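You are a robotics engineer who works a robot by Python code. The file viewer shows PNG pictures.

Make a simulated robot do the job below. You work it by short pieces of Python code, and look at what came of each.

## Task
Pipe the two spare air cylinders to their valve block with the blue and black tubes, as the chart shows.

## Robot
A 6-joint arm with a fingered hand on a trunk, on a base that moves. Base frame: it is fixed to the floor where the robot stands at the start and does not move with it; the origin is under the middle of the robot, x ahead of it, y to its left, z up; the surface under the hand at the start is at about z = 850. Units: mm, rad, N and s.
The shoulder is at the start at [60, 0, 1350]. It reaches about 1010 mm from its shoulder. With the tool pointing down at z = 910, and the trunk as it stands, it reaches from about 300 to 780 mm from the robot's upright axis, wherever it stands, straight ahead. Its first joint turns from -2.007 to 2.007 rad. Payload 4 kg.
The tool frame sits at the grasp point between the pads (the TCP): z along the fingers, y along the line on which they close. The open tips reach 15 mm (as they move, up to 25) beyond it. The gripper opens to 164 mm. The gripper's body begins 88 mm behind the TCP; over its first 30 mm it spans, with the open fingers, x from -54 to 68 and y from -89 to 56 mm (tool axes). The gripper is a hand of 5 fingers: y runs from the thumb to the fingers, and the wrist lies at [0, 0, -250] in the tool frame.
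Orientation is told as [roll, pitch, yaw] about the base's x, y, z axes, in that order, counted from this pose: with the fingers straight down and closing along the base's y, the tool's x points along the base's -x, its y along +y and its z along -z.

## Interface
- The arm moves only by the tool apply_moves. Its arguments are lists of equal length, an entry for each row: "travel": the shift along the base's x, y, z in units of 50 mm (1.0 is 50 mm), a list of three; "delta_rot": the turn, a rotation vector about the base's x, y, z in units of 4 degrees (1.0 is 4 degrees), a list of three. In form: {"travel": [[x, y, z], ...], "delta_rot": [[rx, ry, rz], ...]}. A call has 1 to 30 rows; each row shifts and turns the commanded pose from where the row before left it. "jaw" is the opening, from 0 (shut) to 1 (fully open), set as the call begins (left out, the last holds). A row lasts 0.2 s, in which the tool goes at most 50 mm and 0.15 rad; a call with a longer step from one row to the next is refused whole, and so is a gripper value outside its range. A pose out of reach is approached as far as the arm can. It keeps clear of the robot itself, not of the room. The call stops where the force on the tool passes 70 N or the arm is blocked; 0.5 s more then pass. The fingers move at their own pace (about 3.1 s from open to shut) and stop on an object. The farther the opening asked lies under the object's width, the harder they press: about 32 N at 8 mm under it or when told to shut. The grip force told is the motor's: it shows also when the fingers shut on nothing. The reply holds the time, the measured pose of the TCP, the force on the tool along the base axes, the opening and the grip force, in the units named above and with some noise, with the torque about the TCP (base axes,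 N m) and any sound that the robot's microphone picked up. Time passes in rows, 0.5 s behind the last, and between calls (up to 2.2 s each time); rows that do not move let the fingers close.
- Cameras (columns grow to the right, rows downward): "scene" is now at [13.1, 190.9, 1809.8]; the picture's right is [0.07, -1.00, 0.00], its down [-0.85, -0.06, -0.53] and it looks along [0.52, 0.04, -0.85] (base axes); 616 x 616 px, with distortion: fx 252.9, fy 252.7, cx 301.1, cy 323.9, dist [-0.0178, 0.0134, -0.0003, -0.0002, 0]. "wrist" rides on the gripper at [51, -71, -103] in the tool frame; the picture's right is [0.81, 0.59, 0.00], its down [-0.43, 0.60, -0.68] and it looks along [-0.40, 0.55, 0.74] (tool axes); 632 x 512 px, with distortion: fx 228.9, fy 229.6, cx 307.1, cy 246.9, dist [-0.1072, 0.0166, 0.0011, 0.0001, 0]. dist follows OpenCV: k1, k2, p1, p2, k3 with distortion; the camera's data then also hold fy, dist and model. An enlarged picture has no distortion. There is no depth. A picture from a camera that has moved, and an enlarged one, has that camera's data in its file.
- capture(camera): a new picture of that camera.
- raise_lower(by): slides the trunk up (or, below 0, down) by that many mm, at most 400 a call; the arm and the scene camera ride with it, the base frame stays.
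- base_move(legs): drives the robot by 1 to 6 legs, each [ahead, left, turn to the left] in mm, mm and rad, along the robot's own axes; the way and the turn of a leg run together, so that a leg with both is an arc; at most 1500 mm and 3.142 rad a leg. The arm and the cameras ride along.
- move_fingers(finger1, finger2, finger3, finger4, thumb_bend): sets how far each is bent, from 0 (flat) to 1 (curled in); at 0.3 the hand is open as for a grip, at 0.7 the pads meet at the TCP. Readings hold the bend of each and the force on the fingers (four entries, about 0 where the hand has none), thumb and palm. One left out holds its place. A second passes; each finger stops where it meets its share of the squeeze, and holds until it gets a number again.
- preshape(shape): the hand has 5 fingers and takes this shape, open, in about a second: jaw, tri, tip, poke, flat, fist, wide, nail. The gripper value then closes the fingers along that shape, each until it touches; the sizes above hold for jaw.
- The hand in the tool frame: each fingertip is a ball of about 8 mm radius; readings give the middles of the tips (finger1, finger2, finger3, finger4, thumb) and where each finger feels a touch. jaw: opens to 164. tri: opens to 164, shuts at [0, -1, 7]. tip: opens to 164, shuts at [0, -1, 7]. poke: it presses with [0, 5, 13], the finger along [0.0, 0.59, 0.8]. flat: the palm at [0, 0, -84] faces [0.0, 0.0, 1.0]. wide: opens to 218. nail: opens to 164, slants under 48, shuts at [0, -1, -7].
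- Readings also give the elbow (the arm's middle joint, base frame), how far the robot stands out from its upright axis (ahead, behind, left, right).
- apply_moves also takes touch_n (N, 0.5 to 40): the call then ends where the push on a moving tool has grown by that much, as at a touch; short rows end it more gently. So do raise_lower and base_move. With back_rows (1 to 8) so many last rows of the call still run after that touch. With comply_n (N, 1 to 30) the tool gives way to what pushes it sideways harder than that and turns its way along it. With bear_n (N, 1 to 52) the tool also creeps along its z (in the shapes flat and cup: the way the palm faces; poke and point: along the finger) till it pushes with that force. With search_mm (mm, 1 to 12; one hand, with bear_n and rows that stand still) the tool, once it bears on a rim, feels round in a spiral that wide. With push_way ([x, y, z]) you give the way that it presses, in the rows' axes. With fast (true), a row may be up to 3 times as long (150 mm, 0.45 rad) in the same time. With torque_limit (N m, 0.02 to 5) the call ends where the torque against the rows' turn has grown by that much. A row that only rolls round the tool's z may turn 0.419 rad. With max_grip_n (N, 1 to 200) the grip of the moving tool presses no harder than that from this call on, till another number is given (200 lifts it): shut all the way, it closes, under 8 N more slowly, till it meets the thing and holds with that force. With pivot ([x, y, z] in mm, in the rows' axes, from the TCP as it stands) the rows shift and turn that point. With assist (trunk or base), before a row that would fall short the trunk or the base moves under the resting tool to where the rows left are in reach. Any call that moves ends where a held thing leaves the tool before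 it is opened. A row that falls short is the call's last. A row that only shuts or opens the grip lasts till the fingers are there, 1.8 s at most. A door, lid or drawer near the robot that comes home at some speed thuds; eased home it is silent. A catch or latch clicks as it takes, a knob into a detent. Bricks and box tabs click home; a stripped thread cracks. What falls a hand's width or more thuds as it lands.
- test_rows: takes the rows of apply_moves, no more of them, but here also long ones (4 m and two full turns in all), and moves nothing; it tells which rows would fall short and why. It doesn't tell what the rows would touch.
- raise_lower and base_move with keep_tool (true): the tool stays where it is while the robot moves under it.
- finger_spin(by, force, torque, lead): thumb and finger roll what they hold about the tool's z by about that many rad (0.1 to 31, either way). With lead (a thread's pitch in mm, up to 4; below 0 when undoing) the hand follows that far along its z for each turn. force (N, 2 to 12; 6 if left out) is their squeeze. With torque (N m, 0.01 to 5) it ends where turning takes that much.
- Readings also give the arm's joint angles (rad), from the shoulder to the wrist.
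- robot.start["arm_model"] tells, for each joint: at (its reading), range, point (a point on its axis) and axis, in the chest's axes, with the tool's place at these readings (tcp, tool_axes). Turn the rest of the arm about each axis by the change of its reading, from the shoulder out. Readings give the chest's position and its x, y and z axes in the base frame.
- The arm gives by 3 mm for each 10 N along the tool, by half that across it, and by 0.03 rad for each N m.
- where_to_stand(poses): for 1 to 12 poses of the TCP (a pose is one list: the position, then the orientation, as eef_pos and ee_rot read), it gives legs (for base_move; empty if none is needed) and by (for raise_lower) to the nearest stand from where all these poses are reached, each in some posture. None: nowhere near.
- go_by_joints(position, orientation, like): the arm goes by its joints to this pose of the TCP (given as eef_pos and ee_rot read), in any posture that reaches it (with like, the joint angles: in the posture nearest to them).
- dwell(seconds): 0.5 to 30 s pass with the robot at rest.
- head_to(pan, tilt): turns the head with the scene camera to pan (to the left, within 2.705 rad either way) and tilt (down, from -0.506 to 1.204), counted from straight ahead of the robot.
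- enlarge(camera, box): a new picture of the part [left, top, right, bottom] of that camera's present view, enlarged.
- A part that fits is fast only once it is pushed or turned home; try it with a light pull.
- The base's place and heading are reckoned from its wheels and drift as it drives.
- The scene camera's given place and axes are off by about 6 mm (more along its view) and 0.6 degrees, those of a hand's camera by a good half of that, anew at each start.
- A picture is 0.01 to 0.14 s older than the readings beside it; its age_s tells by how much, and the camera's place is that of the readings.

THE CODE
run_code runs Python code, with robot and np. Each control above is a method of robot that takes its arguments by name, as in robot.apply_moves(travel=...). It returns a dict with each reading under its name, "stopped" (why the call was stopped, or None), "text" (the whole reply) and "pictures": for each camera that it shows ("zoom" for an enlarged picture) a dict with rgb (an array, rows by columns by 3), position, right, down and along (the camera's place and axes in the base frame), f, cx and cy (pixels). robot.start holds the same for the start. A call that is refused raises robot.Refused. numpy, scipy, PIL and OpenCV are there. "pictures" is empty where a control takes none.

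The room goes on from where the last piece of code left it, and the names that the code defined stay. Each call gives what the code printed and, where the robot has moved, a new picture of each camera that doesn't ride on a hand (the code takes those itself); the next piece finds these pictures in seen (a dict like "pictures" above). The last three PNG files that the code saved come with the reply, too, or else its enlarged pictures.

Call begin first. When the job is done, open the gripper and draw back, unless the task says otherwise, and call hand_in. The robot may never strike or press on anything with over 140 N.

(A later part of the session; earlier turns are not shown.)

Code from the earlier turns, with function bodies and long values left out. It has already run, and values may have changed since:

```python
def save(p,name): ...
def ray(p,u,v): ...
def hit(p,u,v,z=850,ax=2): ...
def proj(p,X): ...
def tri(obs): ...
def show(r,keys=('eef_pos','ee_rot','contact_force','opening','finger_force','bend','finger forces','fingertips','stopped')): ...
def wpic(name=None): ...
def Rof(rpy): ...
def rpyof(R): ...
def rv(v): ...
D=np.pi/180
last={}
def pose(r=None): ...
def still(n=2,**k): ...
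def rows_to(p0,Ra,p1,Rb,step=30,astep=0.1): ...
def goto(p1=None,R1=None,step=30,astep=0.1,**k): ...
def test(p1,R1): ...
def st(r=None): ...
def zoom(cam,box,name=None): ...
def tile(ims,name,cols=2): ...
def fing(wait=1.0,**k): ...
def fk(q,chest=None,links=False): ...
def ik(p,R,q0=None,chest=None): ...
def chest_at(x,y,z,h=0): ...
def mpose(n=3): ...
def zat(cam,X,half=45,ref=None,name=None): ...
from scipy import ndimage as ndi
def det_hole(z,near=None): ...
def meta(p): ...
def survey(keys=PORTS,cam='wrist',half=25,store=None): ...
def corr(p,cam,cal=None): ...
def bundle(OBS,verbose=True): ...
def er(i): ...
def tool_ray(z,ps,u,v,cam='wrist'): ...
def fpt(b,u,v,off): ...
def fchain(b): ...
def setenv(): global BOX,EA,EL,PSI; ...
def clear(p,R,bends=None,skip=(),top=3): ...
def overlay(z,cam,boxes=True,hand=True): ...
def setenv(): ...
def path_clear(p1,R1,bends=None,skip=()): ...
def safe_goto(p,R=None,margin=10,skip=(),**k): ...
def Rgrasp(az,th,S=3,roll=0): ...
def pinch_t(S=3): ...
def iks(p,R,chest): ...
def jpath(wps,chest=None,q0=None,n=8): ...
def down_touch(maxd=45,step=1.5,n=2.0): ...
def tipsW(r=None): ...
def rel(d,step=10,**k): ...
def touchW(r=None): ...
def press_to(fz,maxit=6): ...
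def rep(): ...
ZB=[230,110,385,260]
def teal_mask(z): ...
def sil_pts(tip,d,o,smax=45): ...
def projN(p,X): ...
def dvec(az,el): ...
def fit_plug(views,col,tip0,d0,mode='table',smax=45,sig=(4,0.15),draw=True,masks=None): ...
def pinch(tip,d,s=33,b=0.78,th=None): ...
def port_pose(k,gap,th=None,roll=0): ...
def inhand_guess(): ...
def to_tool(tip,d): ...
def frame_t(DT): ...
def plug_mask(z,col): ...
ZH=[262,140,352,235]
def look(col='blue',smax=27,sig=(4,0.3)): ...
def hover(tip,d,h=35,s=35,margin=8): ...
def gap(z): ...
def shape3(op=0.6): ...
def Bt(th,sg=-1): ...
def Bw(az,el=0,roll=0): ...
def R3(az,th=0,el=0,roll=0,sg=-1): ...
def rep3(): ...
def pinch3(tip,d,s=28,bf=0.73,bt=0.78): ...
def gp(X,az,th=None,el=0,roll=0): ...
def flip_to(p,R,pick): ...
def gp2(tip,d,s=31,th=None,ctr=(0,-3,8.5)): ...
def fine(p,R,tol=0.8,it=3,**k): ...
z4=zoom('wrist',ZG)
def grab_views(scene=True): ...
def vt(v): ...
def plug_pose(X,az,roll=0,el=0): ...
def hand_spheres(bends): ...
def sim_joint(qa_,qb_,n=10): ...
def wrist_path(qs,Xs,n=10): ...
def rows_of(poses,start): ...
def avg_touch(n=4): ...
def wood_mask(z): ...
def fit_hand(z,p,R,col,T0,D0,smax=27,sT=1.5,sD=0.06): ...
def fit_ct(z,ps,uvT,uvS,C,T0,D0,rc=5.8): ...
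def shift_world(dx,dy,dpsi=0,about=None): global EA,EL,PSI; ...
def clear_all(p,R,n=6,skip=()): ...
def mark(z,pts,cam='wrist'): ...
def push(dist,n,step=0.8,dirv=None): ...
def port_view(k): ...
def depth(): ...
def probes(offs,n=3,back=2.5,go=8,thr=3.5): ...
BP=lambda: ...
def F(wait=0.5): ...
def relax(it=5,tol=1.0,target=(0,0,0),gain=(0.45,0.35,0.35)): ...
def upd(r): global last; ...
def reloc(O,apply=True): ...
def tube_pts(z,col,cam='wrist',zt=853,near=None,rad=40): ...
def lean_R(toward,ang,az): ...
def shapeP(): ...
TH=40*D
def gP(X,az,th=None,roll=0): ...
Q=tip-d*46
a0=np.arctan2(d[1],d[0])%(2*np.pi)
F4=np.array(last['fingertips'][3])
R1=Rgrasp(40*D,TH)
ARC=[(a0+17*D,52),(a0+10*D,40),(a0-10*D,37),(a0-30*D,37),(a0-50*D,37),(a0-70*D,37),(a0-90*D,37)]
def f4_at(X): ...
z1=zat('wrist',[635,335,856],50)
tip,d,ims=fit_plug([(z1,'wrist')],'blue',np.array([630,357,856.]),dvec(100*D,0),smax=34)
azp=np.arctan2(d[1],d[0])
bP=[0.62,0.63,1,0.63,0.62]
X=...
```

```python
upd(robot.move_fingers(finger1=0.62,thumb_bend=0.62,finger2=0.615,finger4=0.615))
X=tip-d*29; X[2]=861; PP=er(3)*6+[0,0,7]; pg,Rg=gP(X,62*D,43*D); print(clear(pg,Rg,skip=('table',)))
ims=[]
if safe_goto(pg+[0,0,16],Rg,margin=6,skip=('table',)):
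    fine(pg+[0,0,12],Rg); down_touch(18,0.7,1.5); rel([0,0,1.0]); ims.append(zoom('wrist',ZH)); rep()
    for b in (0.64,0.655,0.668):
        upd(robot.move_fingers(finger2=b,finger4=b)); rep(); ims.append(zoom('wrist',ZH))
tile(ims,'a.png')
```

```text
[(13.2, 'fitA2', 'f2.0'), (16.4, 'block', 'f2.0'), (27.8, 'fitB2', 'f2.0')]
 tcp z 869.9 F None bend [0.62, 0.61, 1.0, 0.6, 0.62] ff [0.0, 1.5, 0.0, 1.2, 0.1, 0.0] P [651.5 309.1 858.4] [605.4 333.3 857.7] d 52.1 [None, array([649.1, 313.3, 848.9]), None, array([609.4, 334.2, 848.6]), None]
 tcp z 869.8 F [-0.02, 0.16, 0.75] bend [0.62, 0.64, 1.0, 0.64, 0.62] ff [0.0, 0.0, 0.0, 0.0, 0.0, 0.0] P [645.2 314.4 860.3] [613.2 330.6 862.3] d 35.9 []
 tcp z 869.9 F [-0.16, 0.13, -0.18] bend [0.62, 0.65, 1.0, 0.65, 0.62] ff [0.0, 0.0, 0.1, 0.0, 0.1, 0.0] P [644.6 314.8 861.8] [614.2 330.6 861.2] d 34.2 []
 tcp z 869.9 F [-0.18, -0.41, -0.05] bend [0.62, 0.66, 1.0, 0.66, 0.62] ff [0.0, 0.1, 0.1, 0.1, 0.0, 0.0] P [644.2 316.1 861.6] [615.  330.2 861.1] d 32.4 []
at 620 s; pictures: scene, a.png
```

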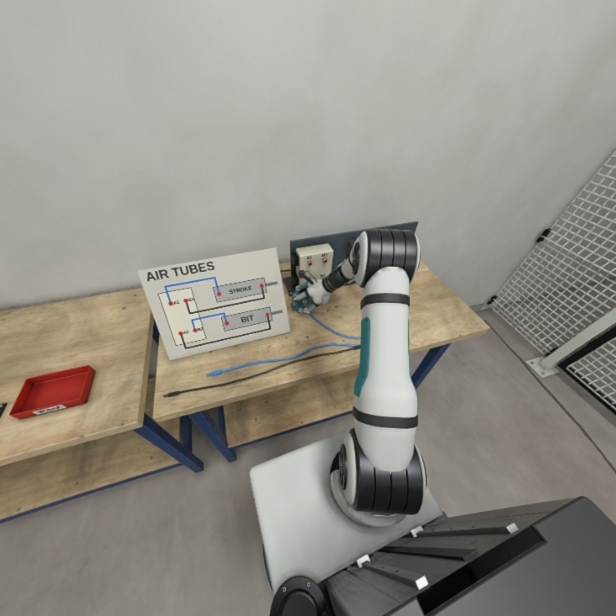

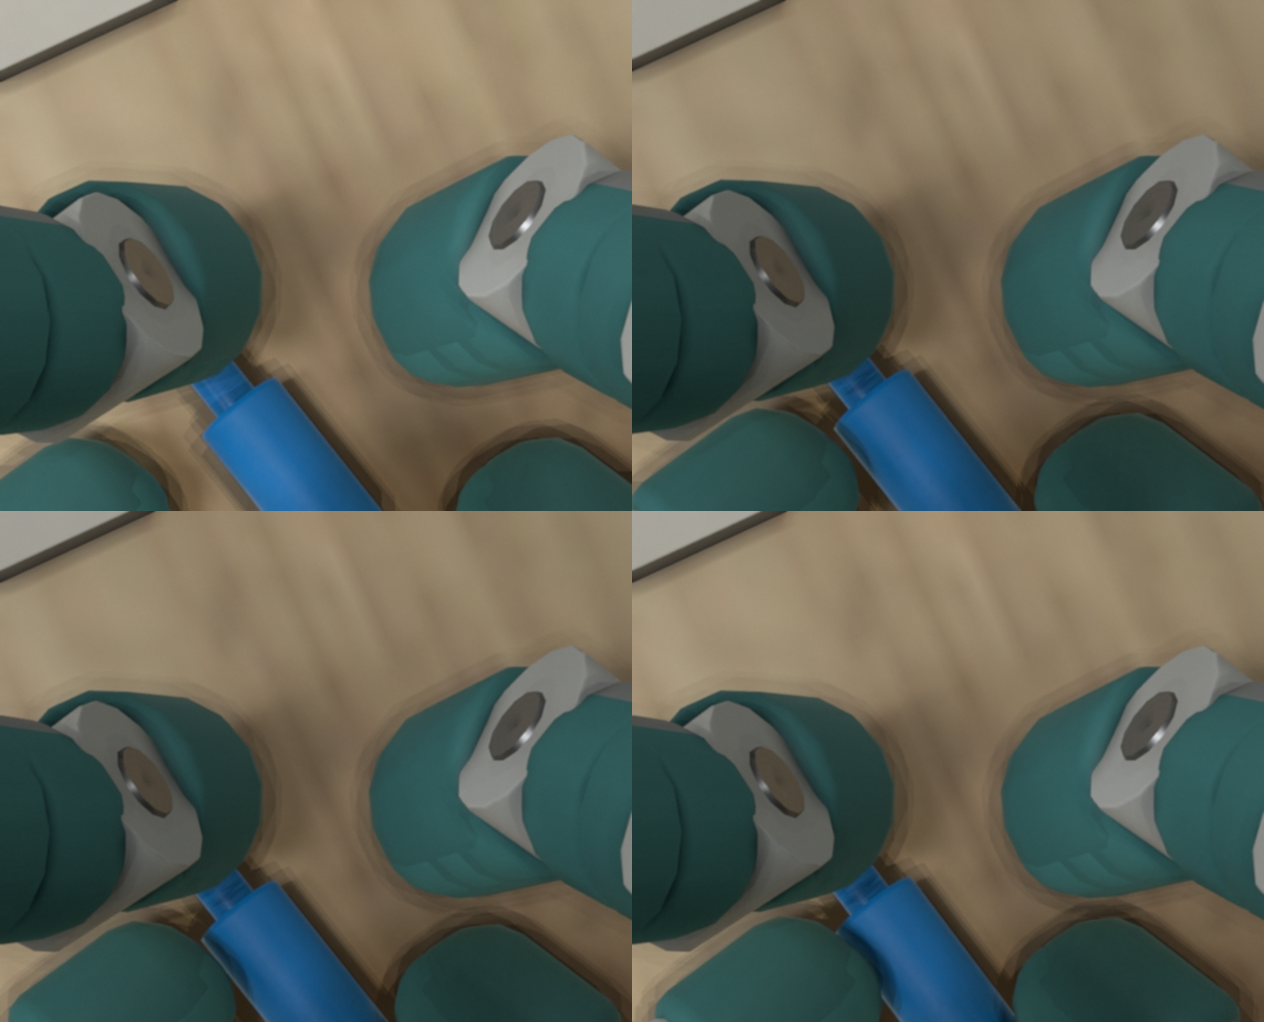

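```python
upd(robot.move_fingers(finger2=0.65,finger4=0.65)); rel(-d*6,2); down_touch(3,0.35,1.2); rel([0,0,0.7]); ims=[]
for b in (0.67,0.685,0.70,0.715):
    upd(robot.move_fingers(finger2=b,finger4=b)); rep(); ims.append(zoom('wrist',ZH))
tile(ims,'a.png')
```

```text
tcp z 868.2 F [-0.01, -0.14, -0.01] bend [0.62, 0.67, 1.0, 0.67, 0.62] ff [0.0, 0.6, 0.0, 0.5, 0.1, 0.1] P [643.3 309.7 860.8] [620.  323.6 860.2] d 27.1 [None, array([637.1, 311.2, 857.2]), None, array([626. , 323.1, 858.2]), None]
 tcp z 868.4 F [-0.17, 0.08, 0.56] bend [0.62, 0.68, 1.0, 0.68, 0.62] ff [0.1, 3.0, 0.0, 3.1, 0.1, 0.1] P [642.6 312.2 862.1] [622.7 323.4 860.3] d 22.9 [None, array([637.8, 313.7, 858.9]), None, array([627.9, 321.6, 857.3]), None]
 tcp z 869.2 F [0.46, -0.12, 1.61] bend [0.62, 0.68, 1.0, 0.68, 0.62] ff [0.0, 2.2, 0.1, 3.7, 0.0, 0.1] P [641.4 314.2 863.2] [622.6 325.5 862.7] d 21.9 [None, array([636.4, 316.8, 859.6]), None, array([627.5, 323.2, 859.8]), None]
 tcp z 870.4 F [0.22, 0.24, 3.34] bend [0.62, 0.7, 1.0, 0.69, 0.62] ff [0.0, 10.0, 0.0, 6.6, 0.1, 0.0] P [639.2 315.7 865.8] [625.5 324.  863.7] d 16.2 [None, array([637.3, 316.9, 858.6]), None, array([628.6, 323.6, 859.8]), None]
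at 628 s; pictures: scene, a.png
```

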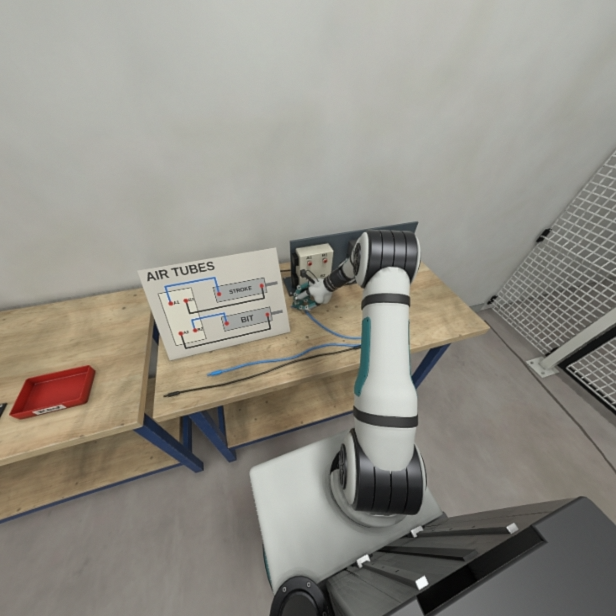

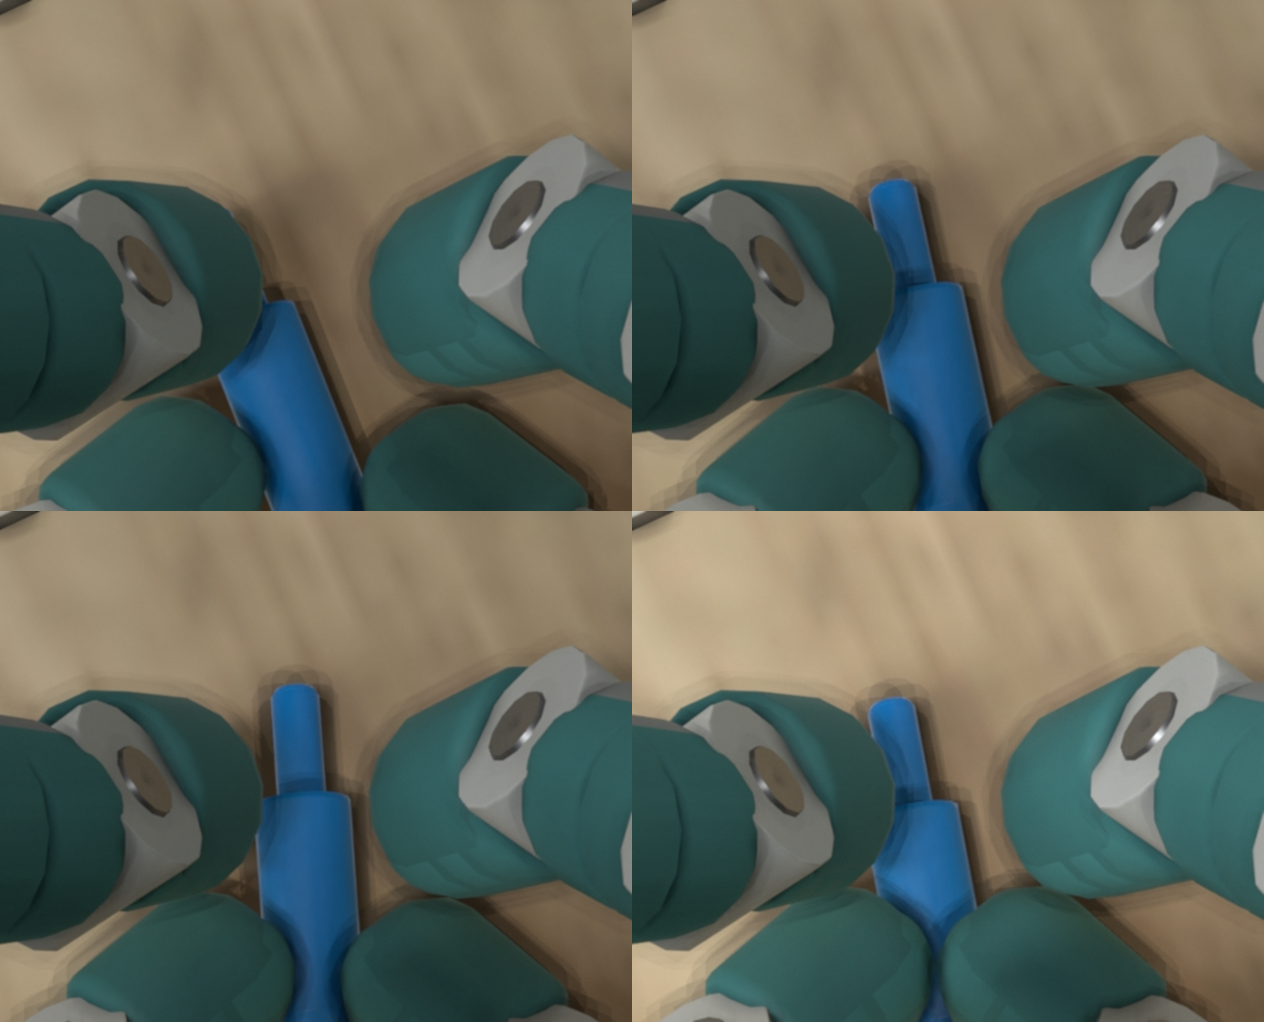

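```python
upd(robot.move_fingers(finger2=0.655,finger4=0.655)); rel([0,0,1.5]); z1=zoom('wrist',ZH)
p,R=pose(); Bp=R@np.array([-er(3)*np.cos(43*D)+[0,0,np.sin(43*D)]]).T[:,0]
tip,d,ims=fit_plug([(z1,'wrist')],'blue',p+R@PP+Bp*34-[0,0,5],Bp*[1,1,0]/np.linalg.norm(Bp[:2]),smax=30)
PP=er(3)*3.5+[0,0,7]
X=tip-d*32; X[2]=863; pg,Rg=gP(X,min(np.arctan2(d[1],d[0]),68*D),43*D); print(clear(pg,Rg,skip=('table',)))
fine(pg,Rg); upd(robot.move_fingers(finger2=0.668,finger4=0.668)); down_touch(6,0.35,1.2); rep()
upd(robot.move_fingers(finger2=0.715,finger4=0.715)); rep(); ims.append(zoom('wrist',ZH))
rel([0,0,12],4); rep(); ims.append(zoom('wrist',ZH)); COL='blue'; print(gap(ims[-1])); tile(ims,'a.png')
```

```text
plug tip [643.4 348.5 856. ] az 64.2 el 0.0 med res 0.32 n 39
[(14.6, 'fitA2', 'f2.0'), (18.7, 'block', 'f1.0'), (23.8, 'fitB2', 'f2.0')]
 tcp z 867.2 F None bend [0.62, 0.66, 1.0, 0.66, 0.62] ff [0.0, 0.8, 0.1, 0.2, 0.1, 0.0] P [642.9 311.3 859.2] [616.  325.4 859.8] d 30.4 [None, array([641.9, 316.1, 849.7]), None, None, None]
 tcp z 867.1 F [0.06, -0.26, 0.68] bend [0.62, 0.68, 1.0, 0.69, 0.62] ff [0.0, 1.5, 0.0, 0.1, 0.1, 0.1] P [641.4 316.5 859.4] [621.5 325.1 860.3] d 21.7 [None, array([636.7, 319.8, 857.6]), None, None, None]
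 tcp z 879.2 F None bend [0.62, 0.7, 1.0, 0.7, 0.62] ff [0.1, 0.0, 0.0, 0.0, 0.0, 0.0] P [639.  316.2 873.4] [624.3 323.4 874. ] d 16.4 []
0
at 637 s; pictures: scene, a.png
```

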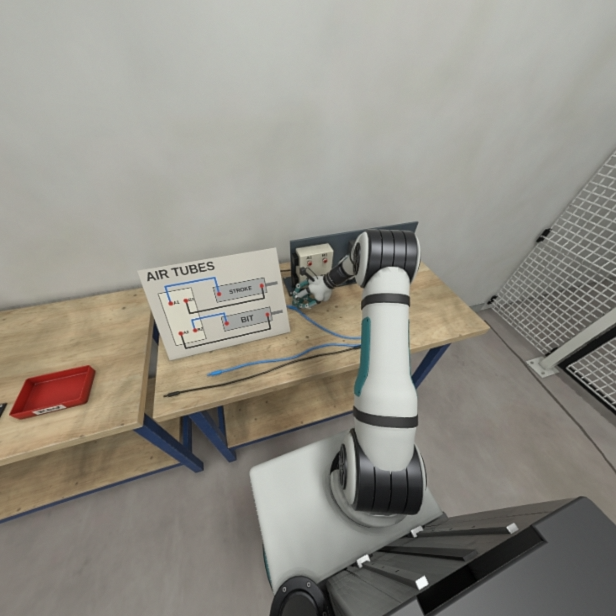

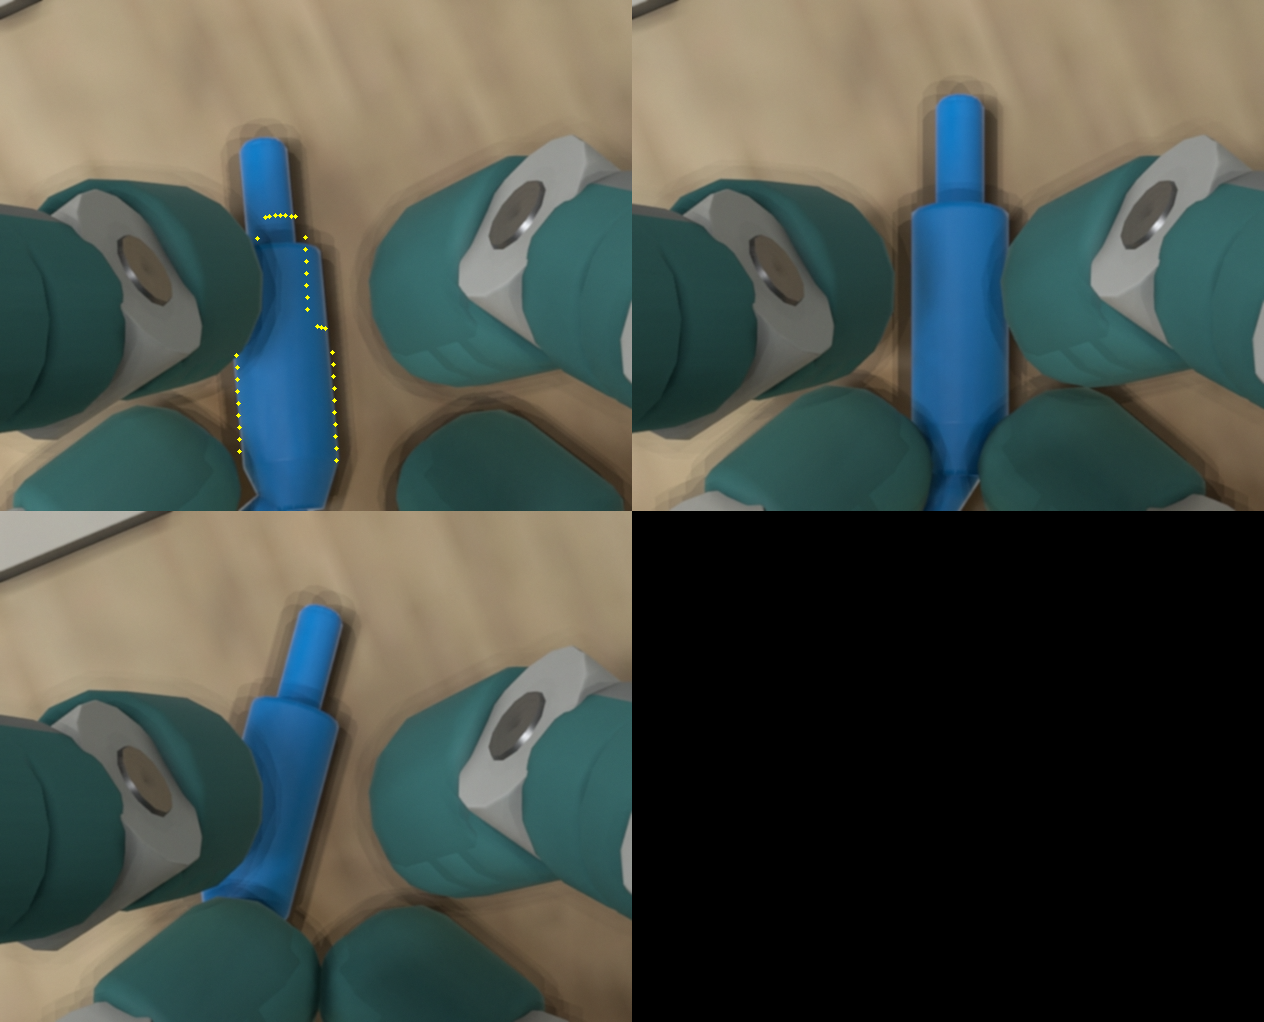

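```python
def find_plug(z,col,c0,az0,daz=40,rng=18,cam='wrist',smax=38):
    c=corr(z,cam); m=plug_mask(z,col); occ=~(wood_mask(z)|ndi.binary_dilation(m,iterations=3)); occ=ndi.binary_dilation(ndi.binary_opening(occ,iterations=3),iterations=2)
    sd=np.where(m,-(ndi.distance_transform_edt(m)-0.5),ndi.distance_transform_edt(~m)-0.5); H,W=m.shape
    k=((np.array(c0)-c['position'])@c['along'])/c['f']; best=[]
    for az in az0+np.arange(-daz,daz+1,5)*D:
        d=dvec(az,0); P=sil_pts(np.array(c0)+d*27,d,c['position'],smax); uv0=projN(c,P)
        g=np.array([[a,b,0] for a in np.arange(-rng,rng+.1,1.5) for b in np.arange(-rng,rng+.1,1.5)]); duv=projN(c,np.array(c0)+g)-projN(c,np.array([c0],float))
        U=np.round(uv0[None]+duv[:,None]).astype(int); ok=(U[...,0]>=0)&(U[...,0]<W)&(U[...,1]>=0)&(U[...,1]<H); U[...,0]=U[...,0].clip(0,W-1); U[...,1]=U[...,1].clip(0,H-1)
        e=np.minimum(np.abs(sd[U[...,1],U[...,0]])*k,2.5); e=np.where(occ[U[...,1],U[...,0]]|~ok,1.2,e); wt=np.ones(len(P)); wt[-13:]=2.5
        sc=e@wt/wt.sum(); i=sc.argmin(); best.append((sc[i],az,np.array(c0)+g[i]+d*27))
    sc,az,t=min(best,key=lambda b:b[0]); print('search score %.2f'%sc,end=' ')
    return fit_plug([(z,cam)],col,t,dvec(az,0),smax=smax)
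upd(robot.move_fingers(finger2=0.62,finger4=0.62,finger1=0.58,thumb_bend=0.58)); safe_goto(*gP([605,315,890],50*D,43*D),margin=5); upd(robot.dwell(seconds=1.5))
w=wpic(); tile([w,zoom('wrist',ZB)],'a.png')
```

```text
at 642 s; pictures: scene, a.png
```

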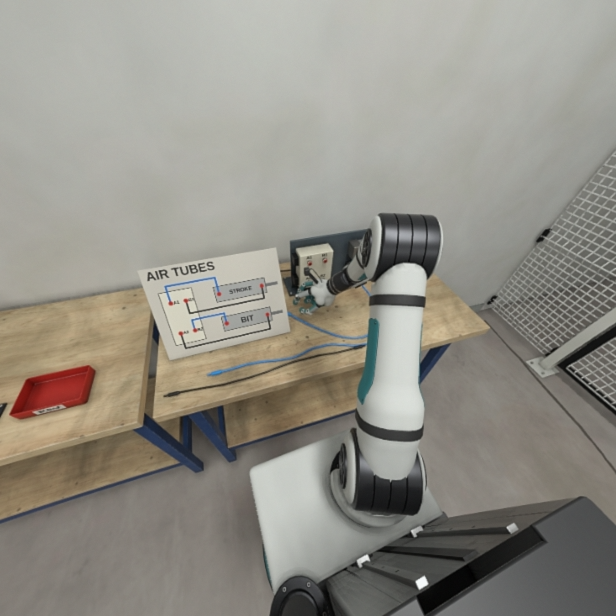

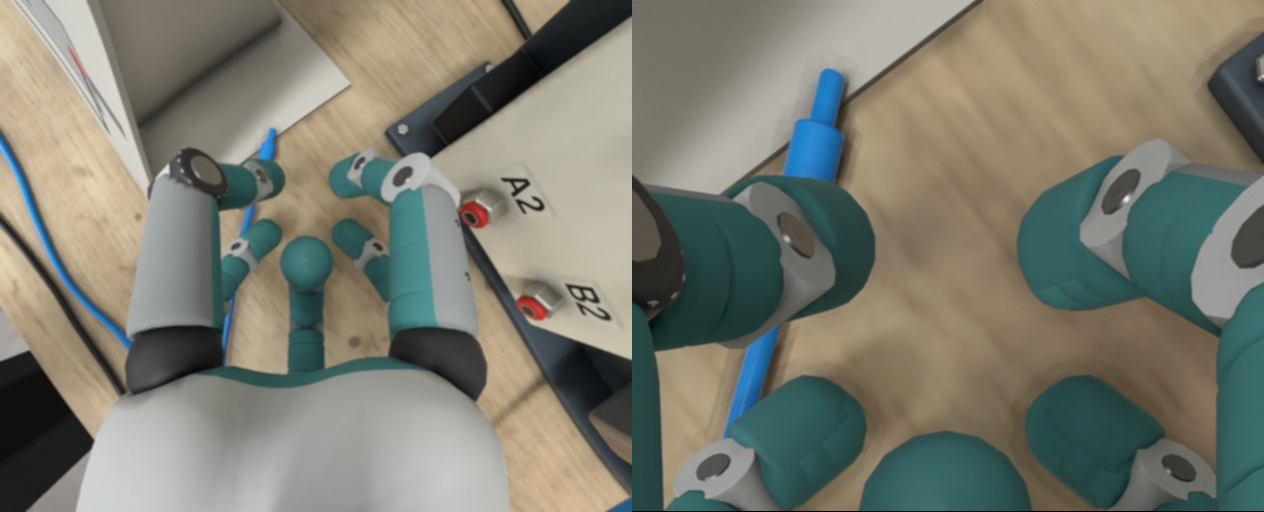

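```python
z1=zoom('wrist',ZB); tip,d,ims=find_plug(z1,'blue',hit(corr(z1,'wrist'),815-632,165,856),38*D)
zs=zoom('scene',[250,235,340,345]); zw=zoom('wrist',[40,0,360,260]); tile([ims[0],zs,zw],'a.png')
```

```text
search score 0.51 plug tip [637.1 394.8 856. ] az 37.1 el -0.0 med res 0.17 n 46
at 642 s; pictures: a.png
```

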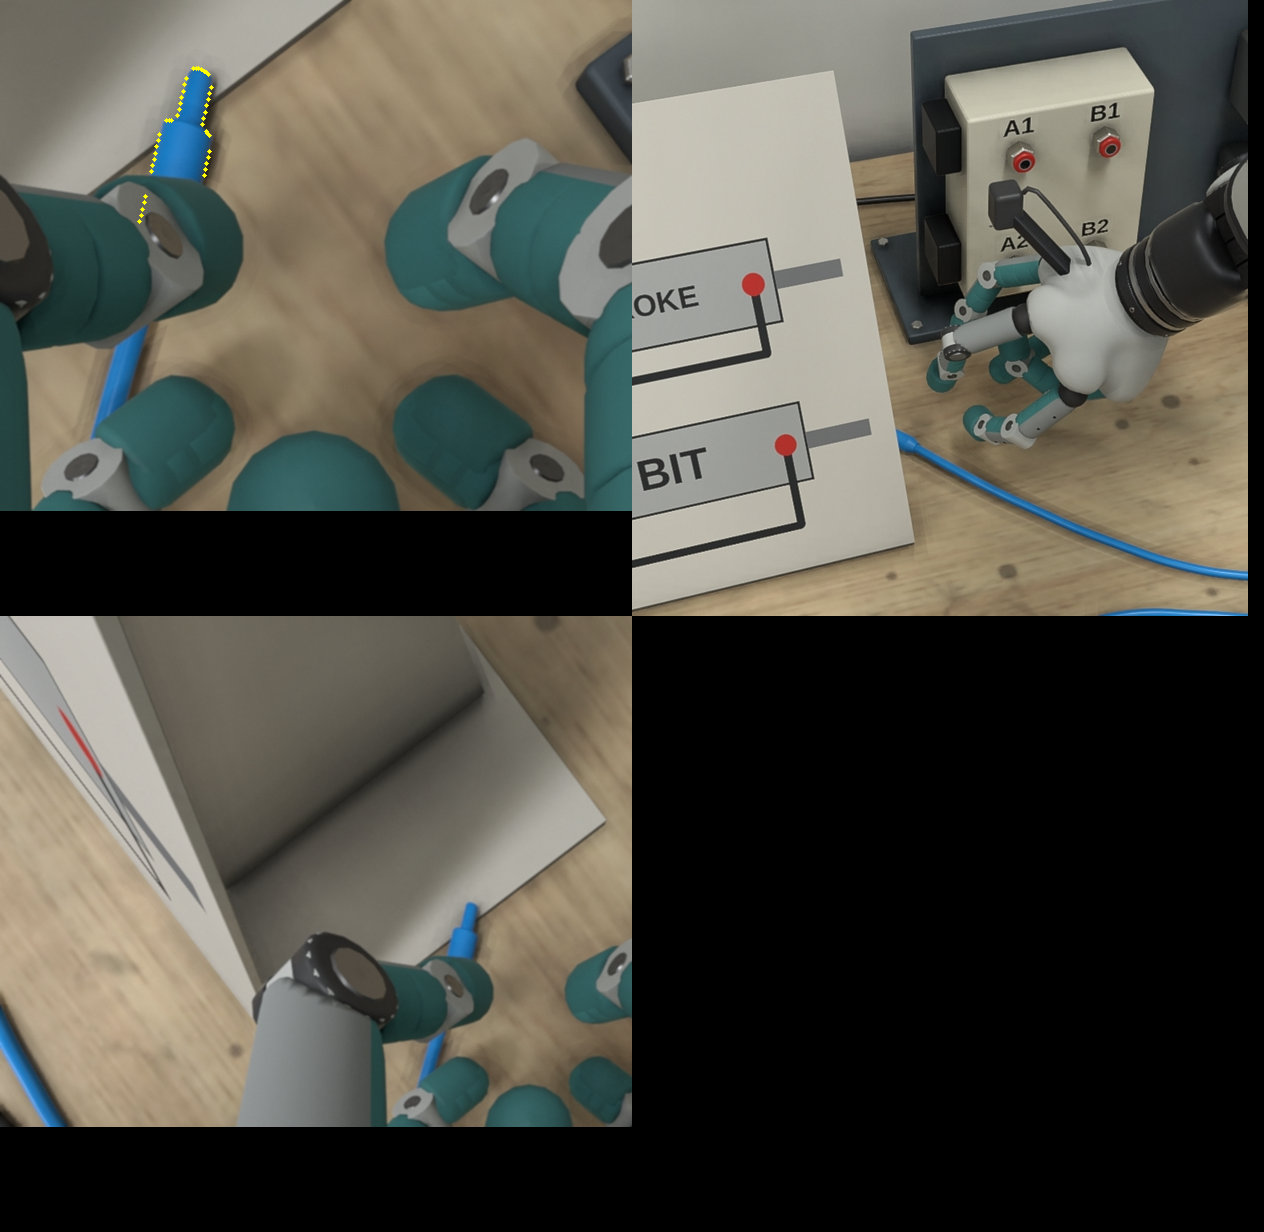

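```python
cs=corr(zs,'scene'); cw=corr(zw,'wrist')
C0=hit(cs,914-632,543,851); Cb=hit(cw,605,822-616,852); print(C0,Cb)
u=(Cb-C0)*[1,1,0]; u/=np.linalg.norm(u); nn=np.array([-u[1],u[0],0]); print(np.arctan2(u[1],u[0])/D)
o,dr=ray(cs,833-632,71); Ct=o+dr*((C0-o)@nn)/(dr@nn); print('top',Ct,np.linalg.norm(Ct-C0),np.arctan2((Ct-C0)@u,Ct[2]-C0[2])/D)
o,dr=ray(cw,122,0); Ce=o+dr*((C0-o)@nn)/(dr@nn); print('edge pt',Ce,np.arctan2((Ce-C0)@u,Ce[2]-C0[2])/D)
c4=dict(corr(z4,'scene')); c4['position']=c4['position']+[-1.8,3.9,0]; print(tri([(cs,833-632,71),(c4,246,139)]))
```

```text
[523.8 395.1 851. ] [712.8 386.2 852. ]
-2.7167497356011303
top [ 668.6  388.3 1117. ] 302.9384299963578 28.592414868404013
edge pt [598.4 391.6 982.3] 29.637625708422092
(array([ 669.1,   23.5, 1162. ]), array([363.9, 363.9]))
at 642 s; pictures: none, as the robot has not moved
```

```python
for k in [k for k in BOX if k.startswith('chart')]: del BOX[k]
Rc=np.array([u,nn,[0,0,1]]).T; Rb=Rc@rv([0,29*D,0])
BOX['chart']=(C0+Rb@np.array([1.5,214,152]),Rb,np.array([4,215,153.]))
BOX['chartbase']=(C0+Rc@np.array([95,214,0]),Rc,np.array([95,214,1.5]))
BOX['chartgus']=(C0+Rc@np.array([130,214,70]),Rc,np.array([60,8,70.]))
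bP=[0.63,0.65,1,0.65,0.63]; res=[]
for s_ in (36,44,55):
  for az in (40,55,70,85):
    for th in (25,35,45):
        X=tip-d*s_; X[2]=861; cl=clear(*gP(X,az*D,th*D),bP,skip=('table','chartbase'),top=1)[0]; res.append((s_,az,th,cl))
for r_ in res: print(r_)
```

```text
(36, 40, 25, (-13.3, 'chart', 'f5.0'))
(36, 40, 35, (-13.1, 'chart', 'cam'))
(36, 40, 45, (-5.1, 'chart', 'f5.0'))
(36, 55, 25, (-11.5, 'chart', 'f5.0'))
(36, 55, 35, (-15.1, 'chart', 'cam'))
(36, 55, 45, (-2.2, 'chart', 'f5.0'))
(36, 70, 25, (-19.2, 'chart', 'cam'))
(36, 70, 35, (-16.4, 'chart', 'cam'))
(36, 70, 45, (0.5, 'chart', 'f5.0'))
(36, 85, 25, (-21.9, 'chart', 'cam'))
(36, 85, 35, (-16.3, 'chart', 'cam'))
(36, 85, 45, (6.8, 'chart', 'f5.0'))
(44, 40, 25, (-11.7, 'chart', 'f5.0'))
(44, 40, 35, (-8.5, 'chart', 'f5.0'))
(44, 40, 45, (-5.1, 'chart', 'f5.0'))
(44, 55, 25, (-16.4, 'chart', 'cam'))
(44, 55, 35, (-9.8, 'chart', 'cam'))
(44, 55, 45, (-2.8, 'chart', 'f5.0'))
(44, 70, 25, (-24.6, 'chart', 'cam'))
(44, 70, 35, (-10.2, 'chart', 'cam'))
(44, 70, 45, (3.0, 'chart', 'f5.0'))
(44, 85, 25, (-16.5, 'chart', 'cam'))
(44, 85, 35, (-9.0, 'chart', 'cam'))
(44, 85, 45, (8.6, 'chart', 'f5.1'))
(55, 40, 25, (-16.3, 'chart', 'cam'))
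(55, 40, 35, (-6.3, 'chart', 'f5.0'))
(55, 40, 45, (-3.4, 'chart', 'f5.0'))
(55, 55, 25, (-23.7, 'chart', 'cam'))
(55, 55, 35, (-5.8, 'chart', 'f5.0'))
(55, 55, 45, (2.3, 'chart', 'f5.1'))
(55, 70, 25, (-18.0, 'chart', 'cam'))
(55, 70, 35, (-0.9, 'chart', 'f5.0'))
(55, 70, 45, (7.0, 'chart', 'f5.1'))
(55, 85, 25, (-9.1, 'chart', 'cam'))
(55, 85, 35, (1.2, 'chart', 'cam'))
(55, 85, 45, (11.4, 'chart', 'f5.1'))
at 642 s; pictures: none, as the robot has not moved
```

```python
TH=42*D
safe_goto(*gP([515,295,900],40*D),margin=8); zt_=zoom('wrist',[200,60,415,260])
mu,dd,n=tube_pts(zt_,'blue',near=np.array([528,308]),rad=22); print(mu,np.arctan2(dd[1],dd[0])/D,n)
X=mu-dd*12; az=np.arctan2(dd[1],dd[0]); print(clear(*gP([X[0],X[1],861],az),skip=('table',)))
upd(robot.move_fingers(finger2=0.648,finger4=0.648)); fine(*gP([X[0],X[1],872],az)); down_touch(20,0.7,1.5); rel([0,0,1.6])
p,R=pose(); ZP0=(p+R@PP)[2]; print(ZP0); ims=[]
for X,az in (([492,250],42),([465,210],42)):
    goto(*gP(X+[ZP0],az*D),step=4,astep=0.03,touch_n=6); ims.append(wpic())
tile(ims,'a.png'); st()
```

```text
[524.7 313.4 853. ] 40.77160801199365 298
[(50.8, 'chart', 'f5.2'), (57.9, 'chartbase', 'f5.2'), (113.5, 'fitA2', 'f1.1')]
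862.6512229500233
pos [464.2, 208.7, 869.8] rot [-0.628, 0.41, 2.802] F [-0.5, 1.1, 1.1] op 24.8 g 0.0 ff [0.1, 0.0, 0.2, 0.0, 0.1, 0.0] q [0.745, 0.56, 0.0, 2.037, 1.115, 0.84, 0.129]
at 658 s; pictures: scene, a.png
```

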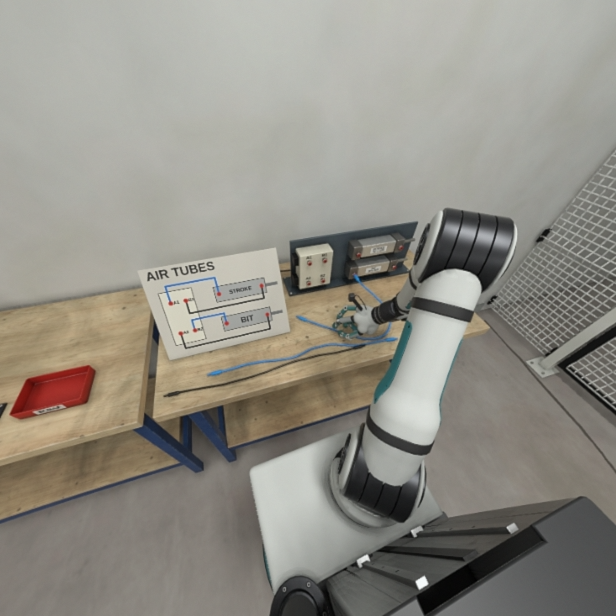

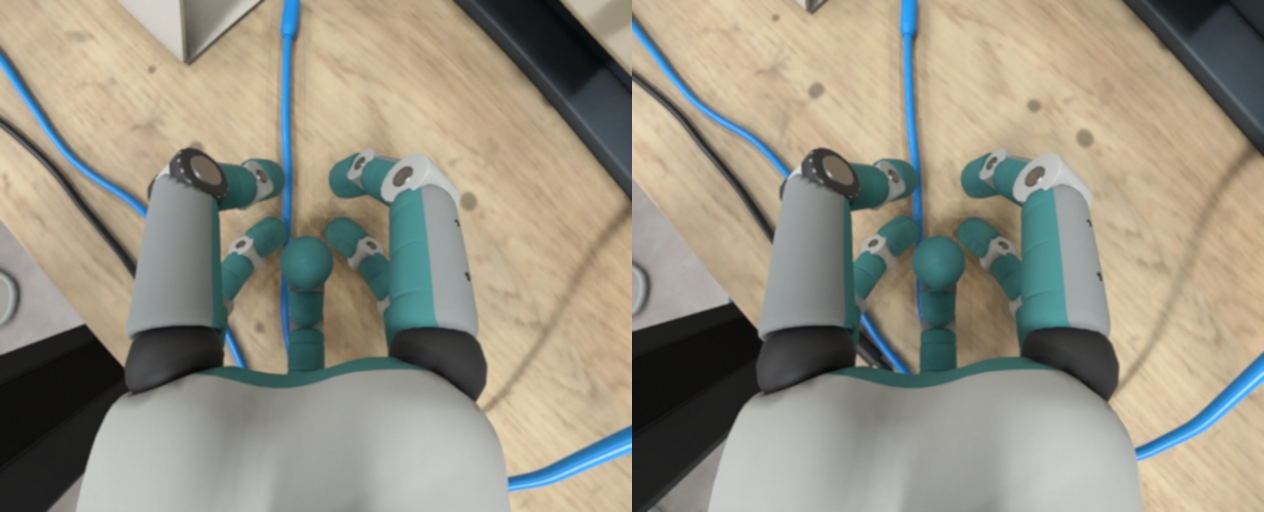

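```python
def endQ(w,col='blue'):
    c=corr(w,'wrist'); m=plug_mask(w,col) if False else None
    im=np.asarray(w['rgb']).astype(float); m=(im[...,2]>im[...,1]*1.2+3)&(im[...,2]>im[...,0]*1.7)
    out=[]
    for v in (20,80,140):
        xs=np.nonzero(m[v,200:420])[0]
        if len(xs): out.append(hit(c,200+xs.mean(),v,854)[:2].round(1))
    return out
goto(*gP([470,185,ZP0],42*D),step=3,astep=0.03,touch_n=6); w=wpic(); ims=[w]; print(endQ(w))
for i in range(3):
    rel(dvec(132*D,0)*5,1.2); upd(robot.dwell(seconds=1)); w=wpic(); print(endQ(w))
ims.append(w); tile(ims,'a.png')
```

```text
[array([566.6, 304.7]), array([533.2, 269. ]), array([503.3, 237.3])]
[array([564. , 309.7]), array([529.9, 274.2]), array([499.8, 242.3])]
[array([556.3, 316.8]), array([523.1, 280.3]), array([494.7, 246.4])]
[array([547.2, 324.7]), array([515.1, 287.3]), array([488.5, 251.7])]
at 667 s; pictures: scene, a.png
```

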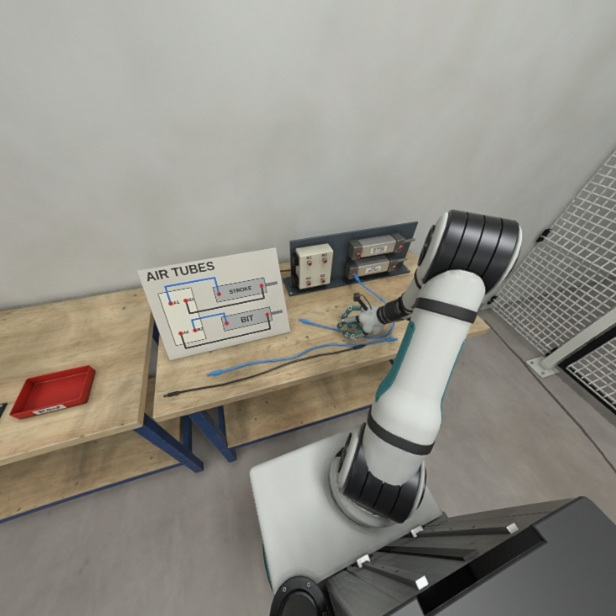

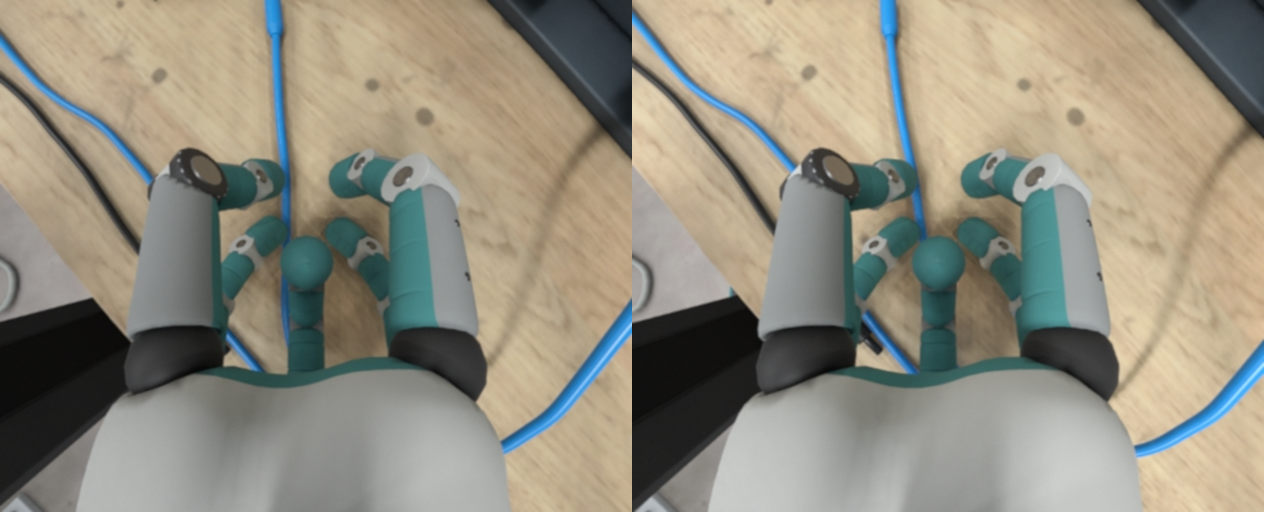

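```python
goto(*gP([478,178,ZP0],47*D),step=3,astep=0.03,touch_n=6)
rel([0,0,0.8]); upd(robot.move_fingers(finger2=0.62,finger4=0.62)); rel(dvec(-43*D,0)*8,2); upd(robot.dwell(seconds=1))
w=wpic(); print(endQ(w),tipsW()[[1,3]]); z1=zoom('wrist',[230,0,370,110]); save(z1,'a.png')
c=corr(z1,'wrist'); m=plug_mask(z1,'blue'); wd=[(v,np.nonzero(m[v])[0]) for v in range(5,500,5)]
wd=np.array([np.r_[hit(c,x.mean(),v,855)[:2],np.linalg.norm(hit(c,x[0],v,855)-hit(c,x[-1],v,855))] for v,x in wd if len(x)>5]); print(wd[::4])
```

```text
[array([583.7, 291.1]), array([548.4, 255.8]), array([516.9, 224.7])] [[498.1 156.  861.1]
 [464.8 188.  861. ]]
[[597.5 304.6  10.9]
 [595.2 301.9  11.7]
 [592.9 299.1  11.9]
 [590.7 296.3  11.7]
 [588.5 293.4  11.7]
 [586.2 290.6  11.9]
 [584.  287.8  11.7]
 [581.8 284.9  11.7]
 [579.4 282.2  11.5]
 [577.  279.5   9.3]
 [574.7 276.7   6.2]
 [571.9 274.4   5.5]
 [569.1 272.    5.5]
 [566.4 269.7   5.5]
 [563.7 267.2   5.7]
 [561.  264.8   5.7]
 [558.3 262.4   5.5]
 [555.6 259.9   5.7]
 [553.  257.4   5.7]
 [550.3 255.    5.5]
 [547.6 252.5   5.7]
 [545.  250.    5.7]
 [542.3 247.5   5.5]
 [539.6 245.1   5.7]
 [536.9 242.6   5.5]]
at 673 s; pictures: scene, a.png
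```

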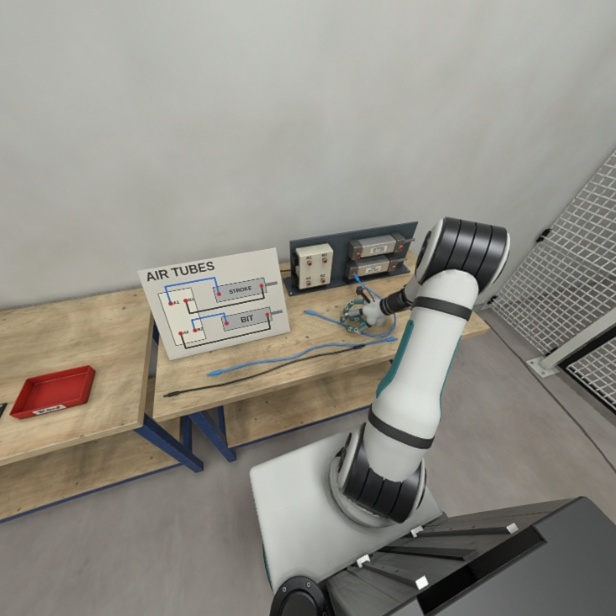

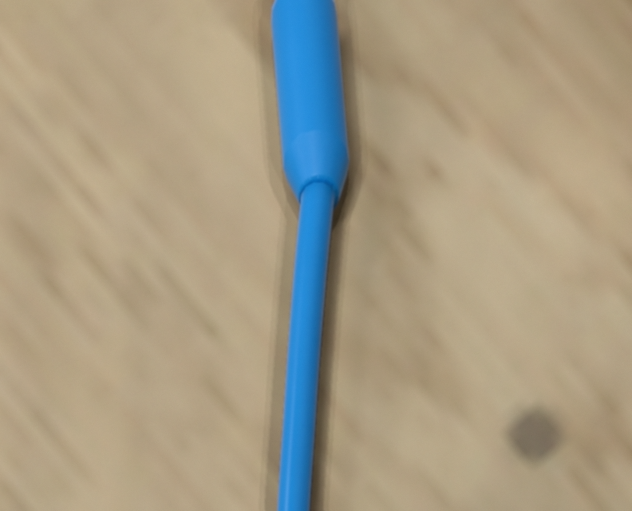

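```python
p,R=pose(); c0=tipsW()[[1,3]].mean(0); print(c0,clear(p+np.r_[[580,293]-c0[:2],0],R,skip=('table',)))
wp=np.array([c0[:2],[478,193],[510,226],[544,260],[581,292]]); T=[[a/50,b/50,0] for a,b in np.diff(wp,axis=0)]; T[0][2]=0.8/50
upd(robot.apply_moves(travel=T,delta_rot=[[0,0,0]]*4)); z1=zoom('wrist',ZB); upd(robot.dwell(seconds=1)); z2=zoom('wrist',ZB); st(); print(tipsW()[[1,3]])
tile([z1,z2],'a.png')
```

```text
[481.4 172.  861. ] [(45.8, 'fitA2', 'f1.1'), (53.9, 'chart', 'f5.1'), (58.5, 'block', 'f1.1')]
pos [581.1, 290.4, 871.6] rot [-0.637, 0.401, 2.876] F [0.0, -0.44, 0.72] op 24.8 g 0.0 ff [0.0, 0.0, 0.0, 0.1, 0.1, 0.0] q [0.48, 0.672, 0.0, 1.819, 1.134, 0.798, 0.33] 
[[596.8 273.9 860.3]
 [563.4 306.3 861.7]]
at 676 s; pictures: scene, a.png
```

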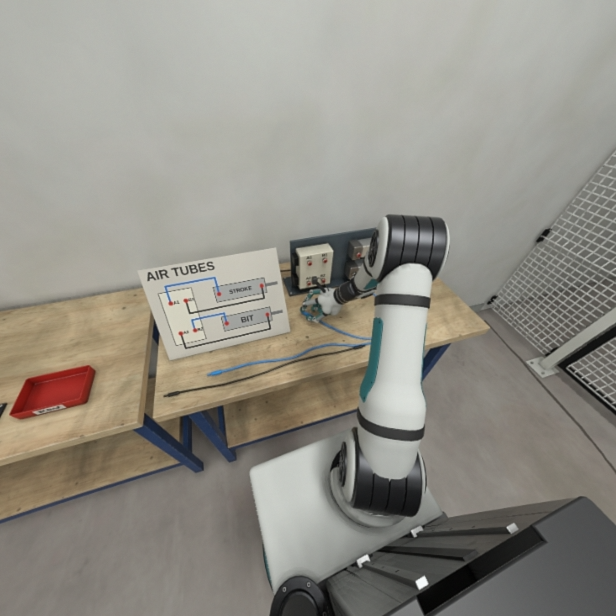

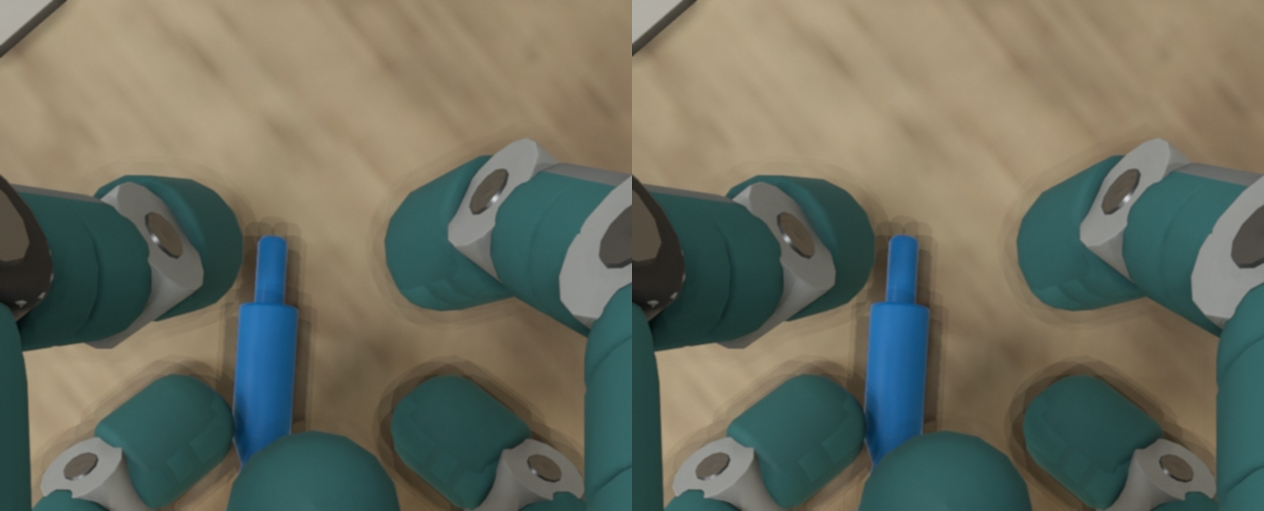

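```python
upd(robot.move_fingers(finger2=0.66,finger4=0.66)); z0_=zoom('wrist',ZH); down_touch(7,0.35,1.2); rep()
upd(robot.move_fingers(finger2=0.73,finger4=0.73)); rep(); z1=zoom('wrist',ZH)
rel([0,0,8],3); rep(); z2=zoom('wrist',ZH); print(gap(z1),gap(z2)); tile([z0_,z1,z2],'a.png')
```

```text
tcp z 867.1 F None bend [0.57, 0.66, 1.0, 0.66, 0.57] ff [0.1, 0.0, 0.0, 0.1, 0.0, 0.0] P [593.3 281.9 859. ] [570.7 301.9 858.8] d 30.2 []
 tcp z 868.1 F [0.03, 0.16, 0.18] bend [0.57, 0.7, 1.0, 0.68, 0.57] ff [0.0, 5.7, 0.1, 5.9, 0.1, 0.0] P [593.1 288.9 862.8] [578.9 302.5 861. ] d 19.8 [None, array([590.3, 291. , 859.8]), None, array([582.2, 298.3, 859.5]), None]
 tcp z 875.5 F None bend [0.57, 0.7, 1.0, 0.68, 0.57] ff [0.1, 5.6, 0.0, 6.0, 0.0, 0.1] P [590.9 287.7 870.2] [576.7 301.3 868.4] d 19.8 [None, array([587. , 290.1, 867.4]), None, array([579.1, 297.3, 866.3]), None]
36 35
at 683 s; pictures: scene, a.png
```

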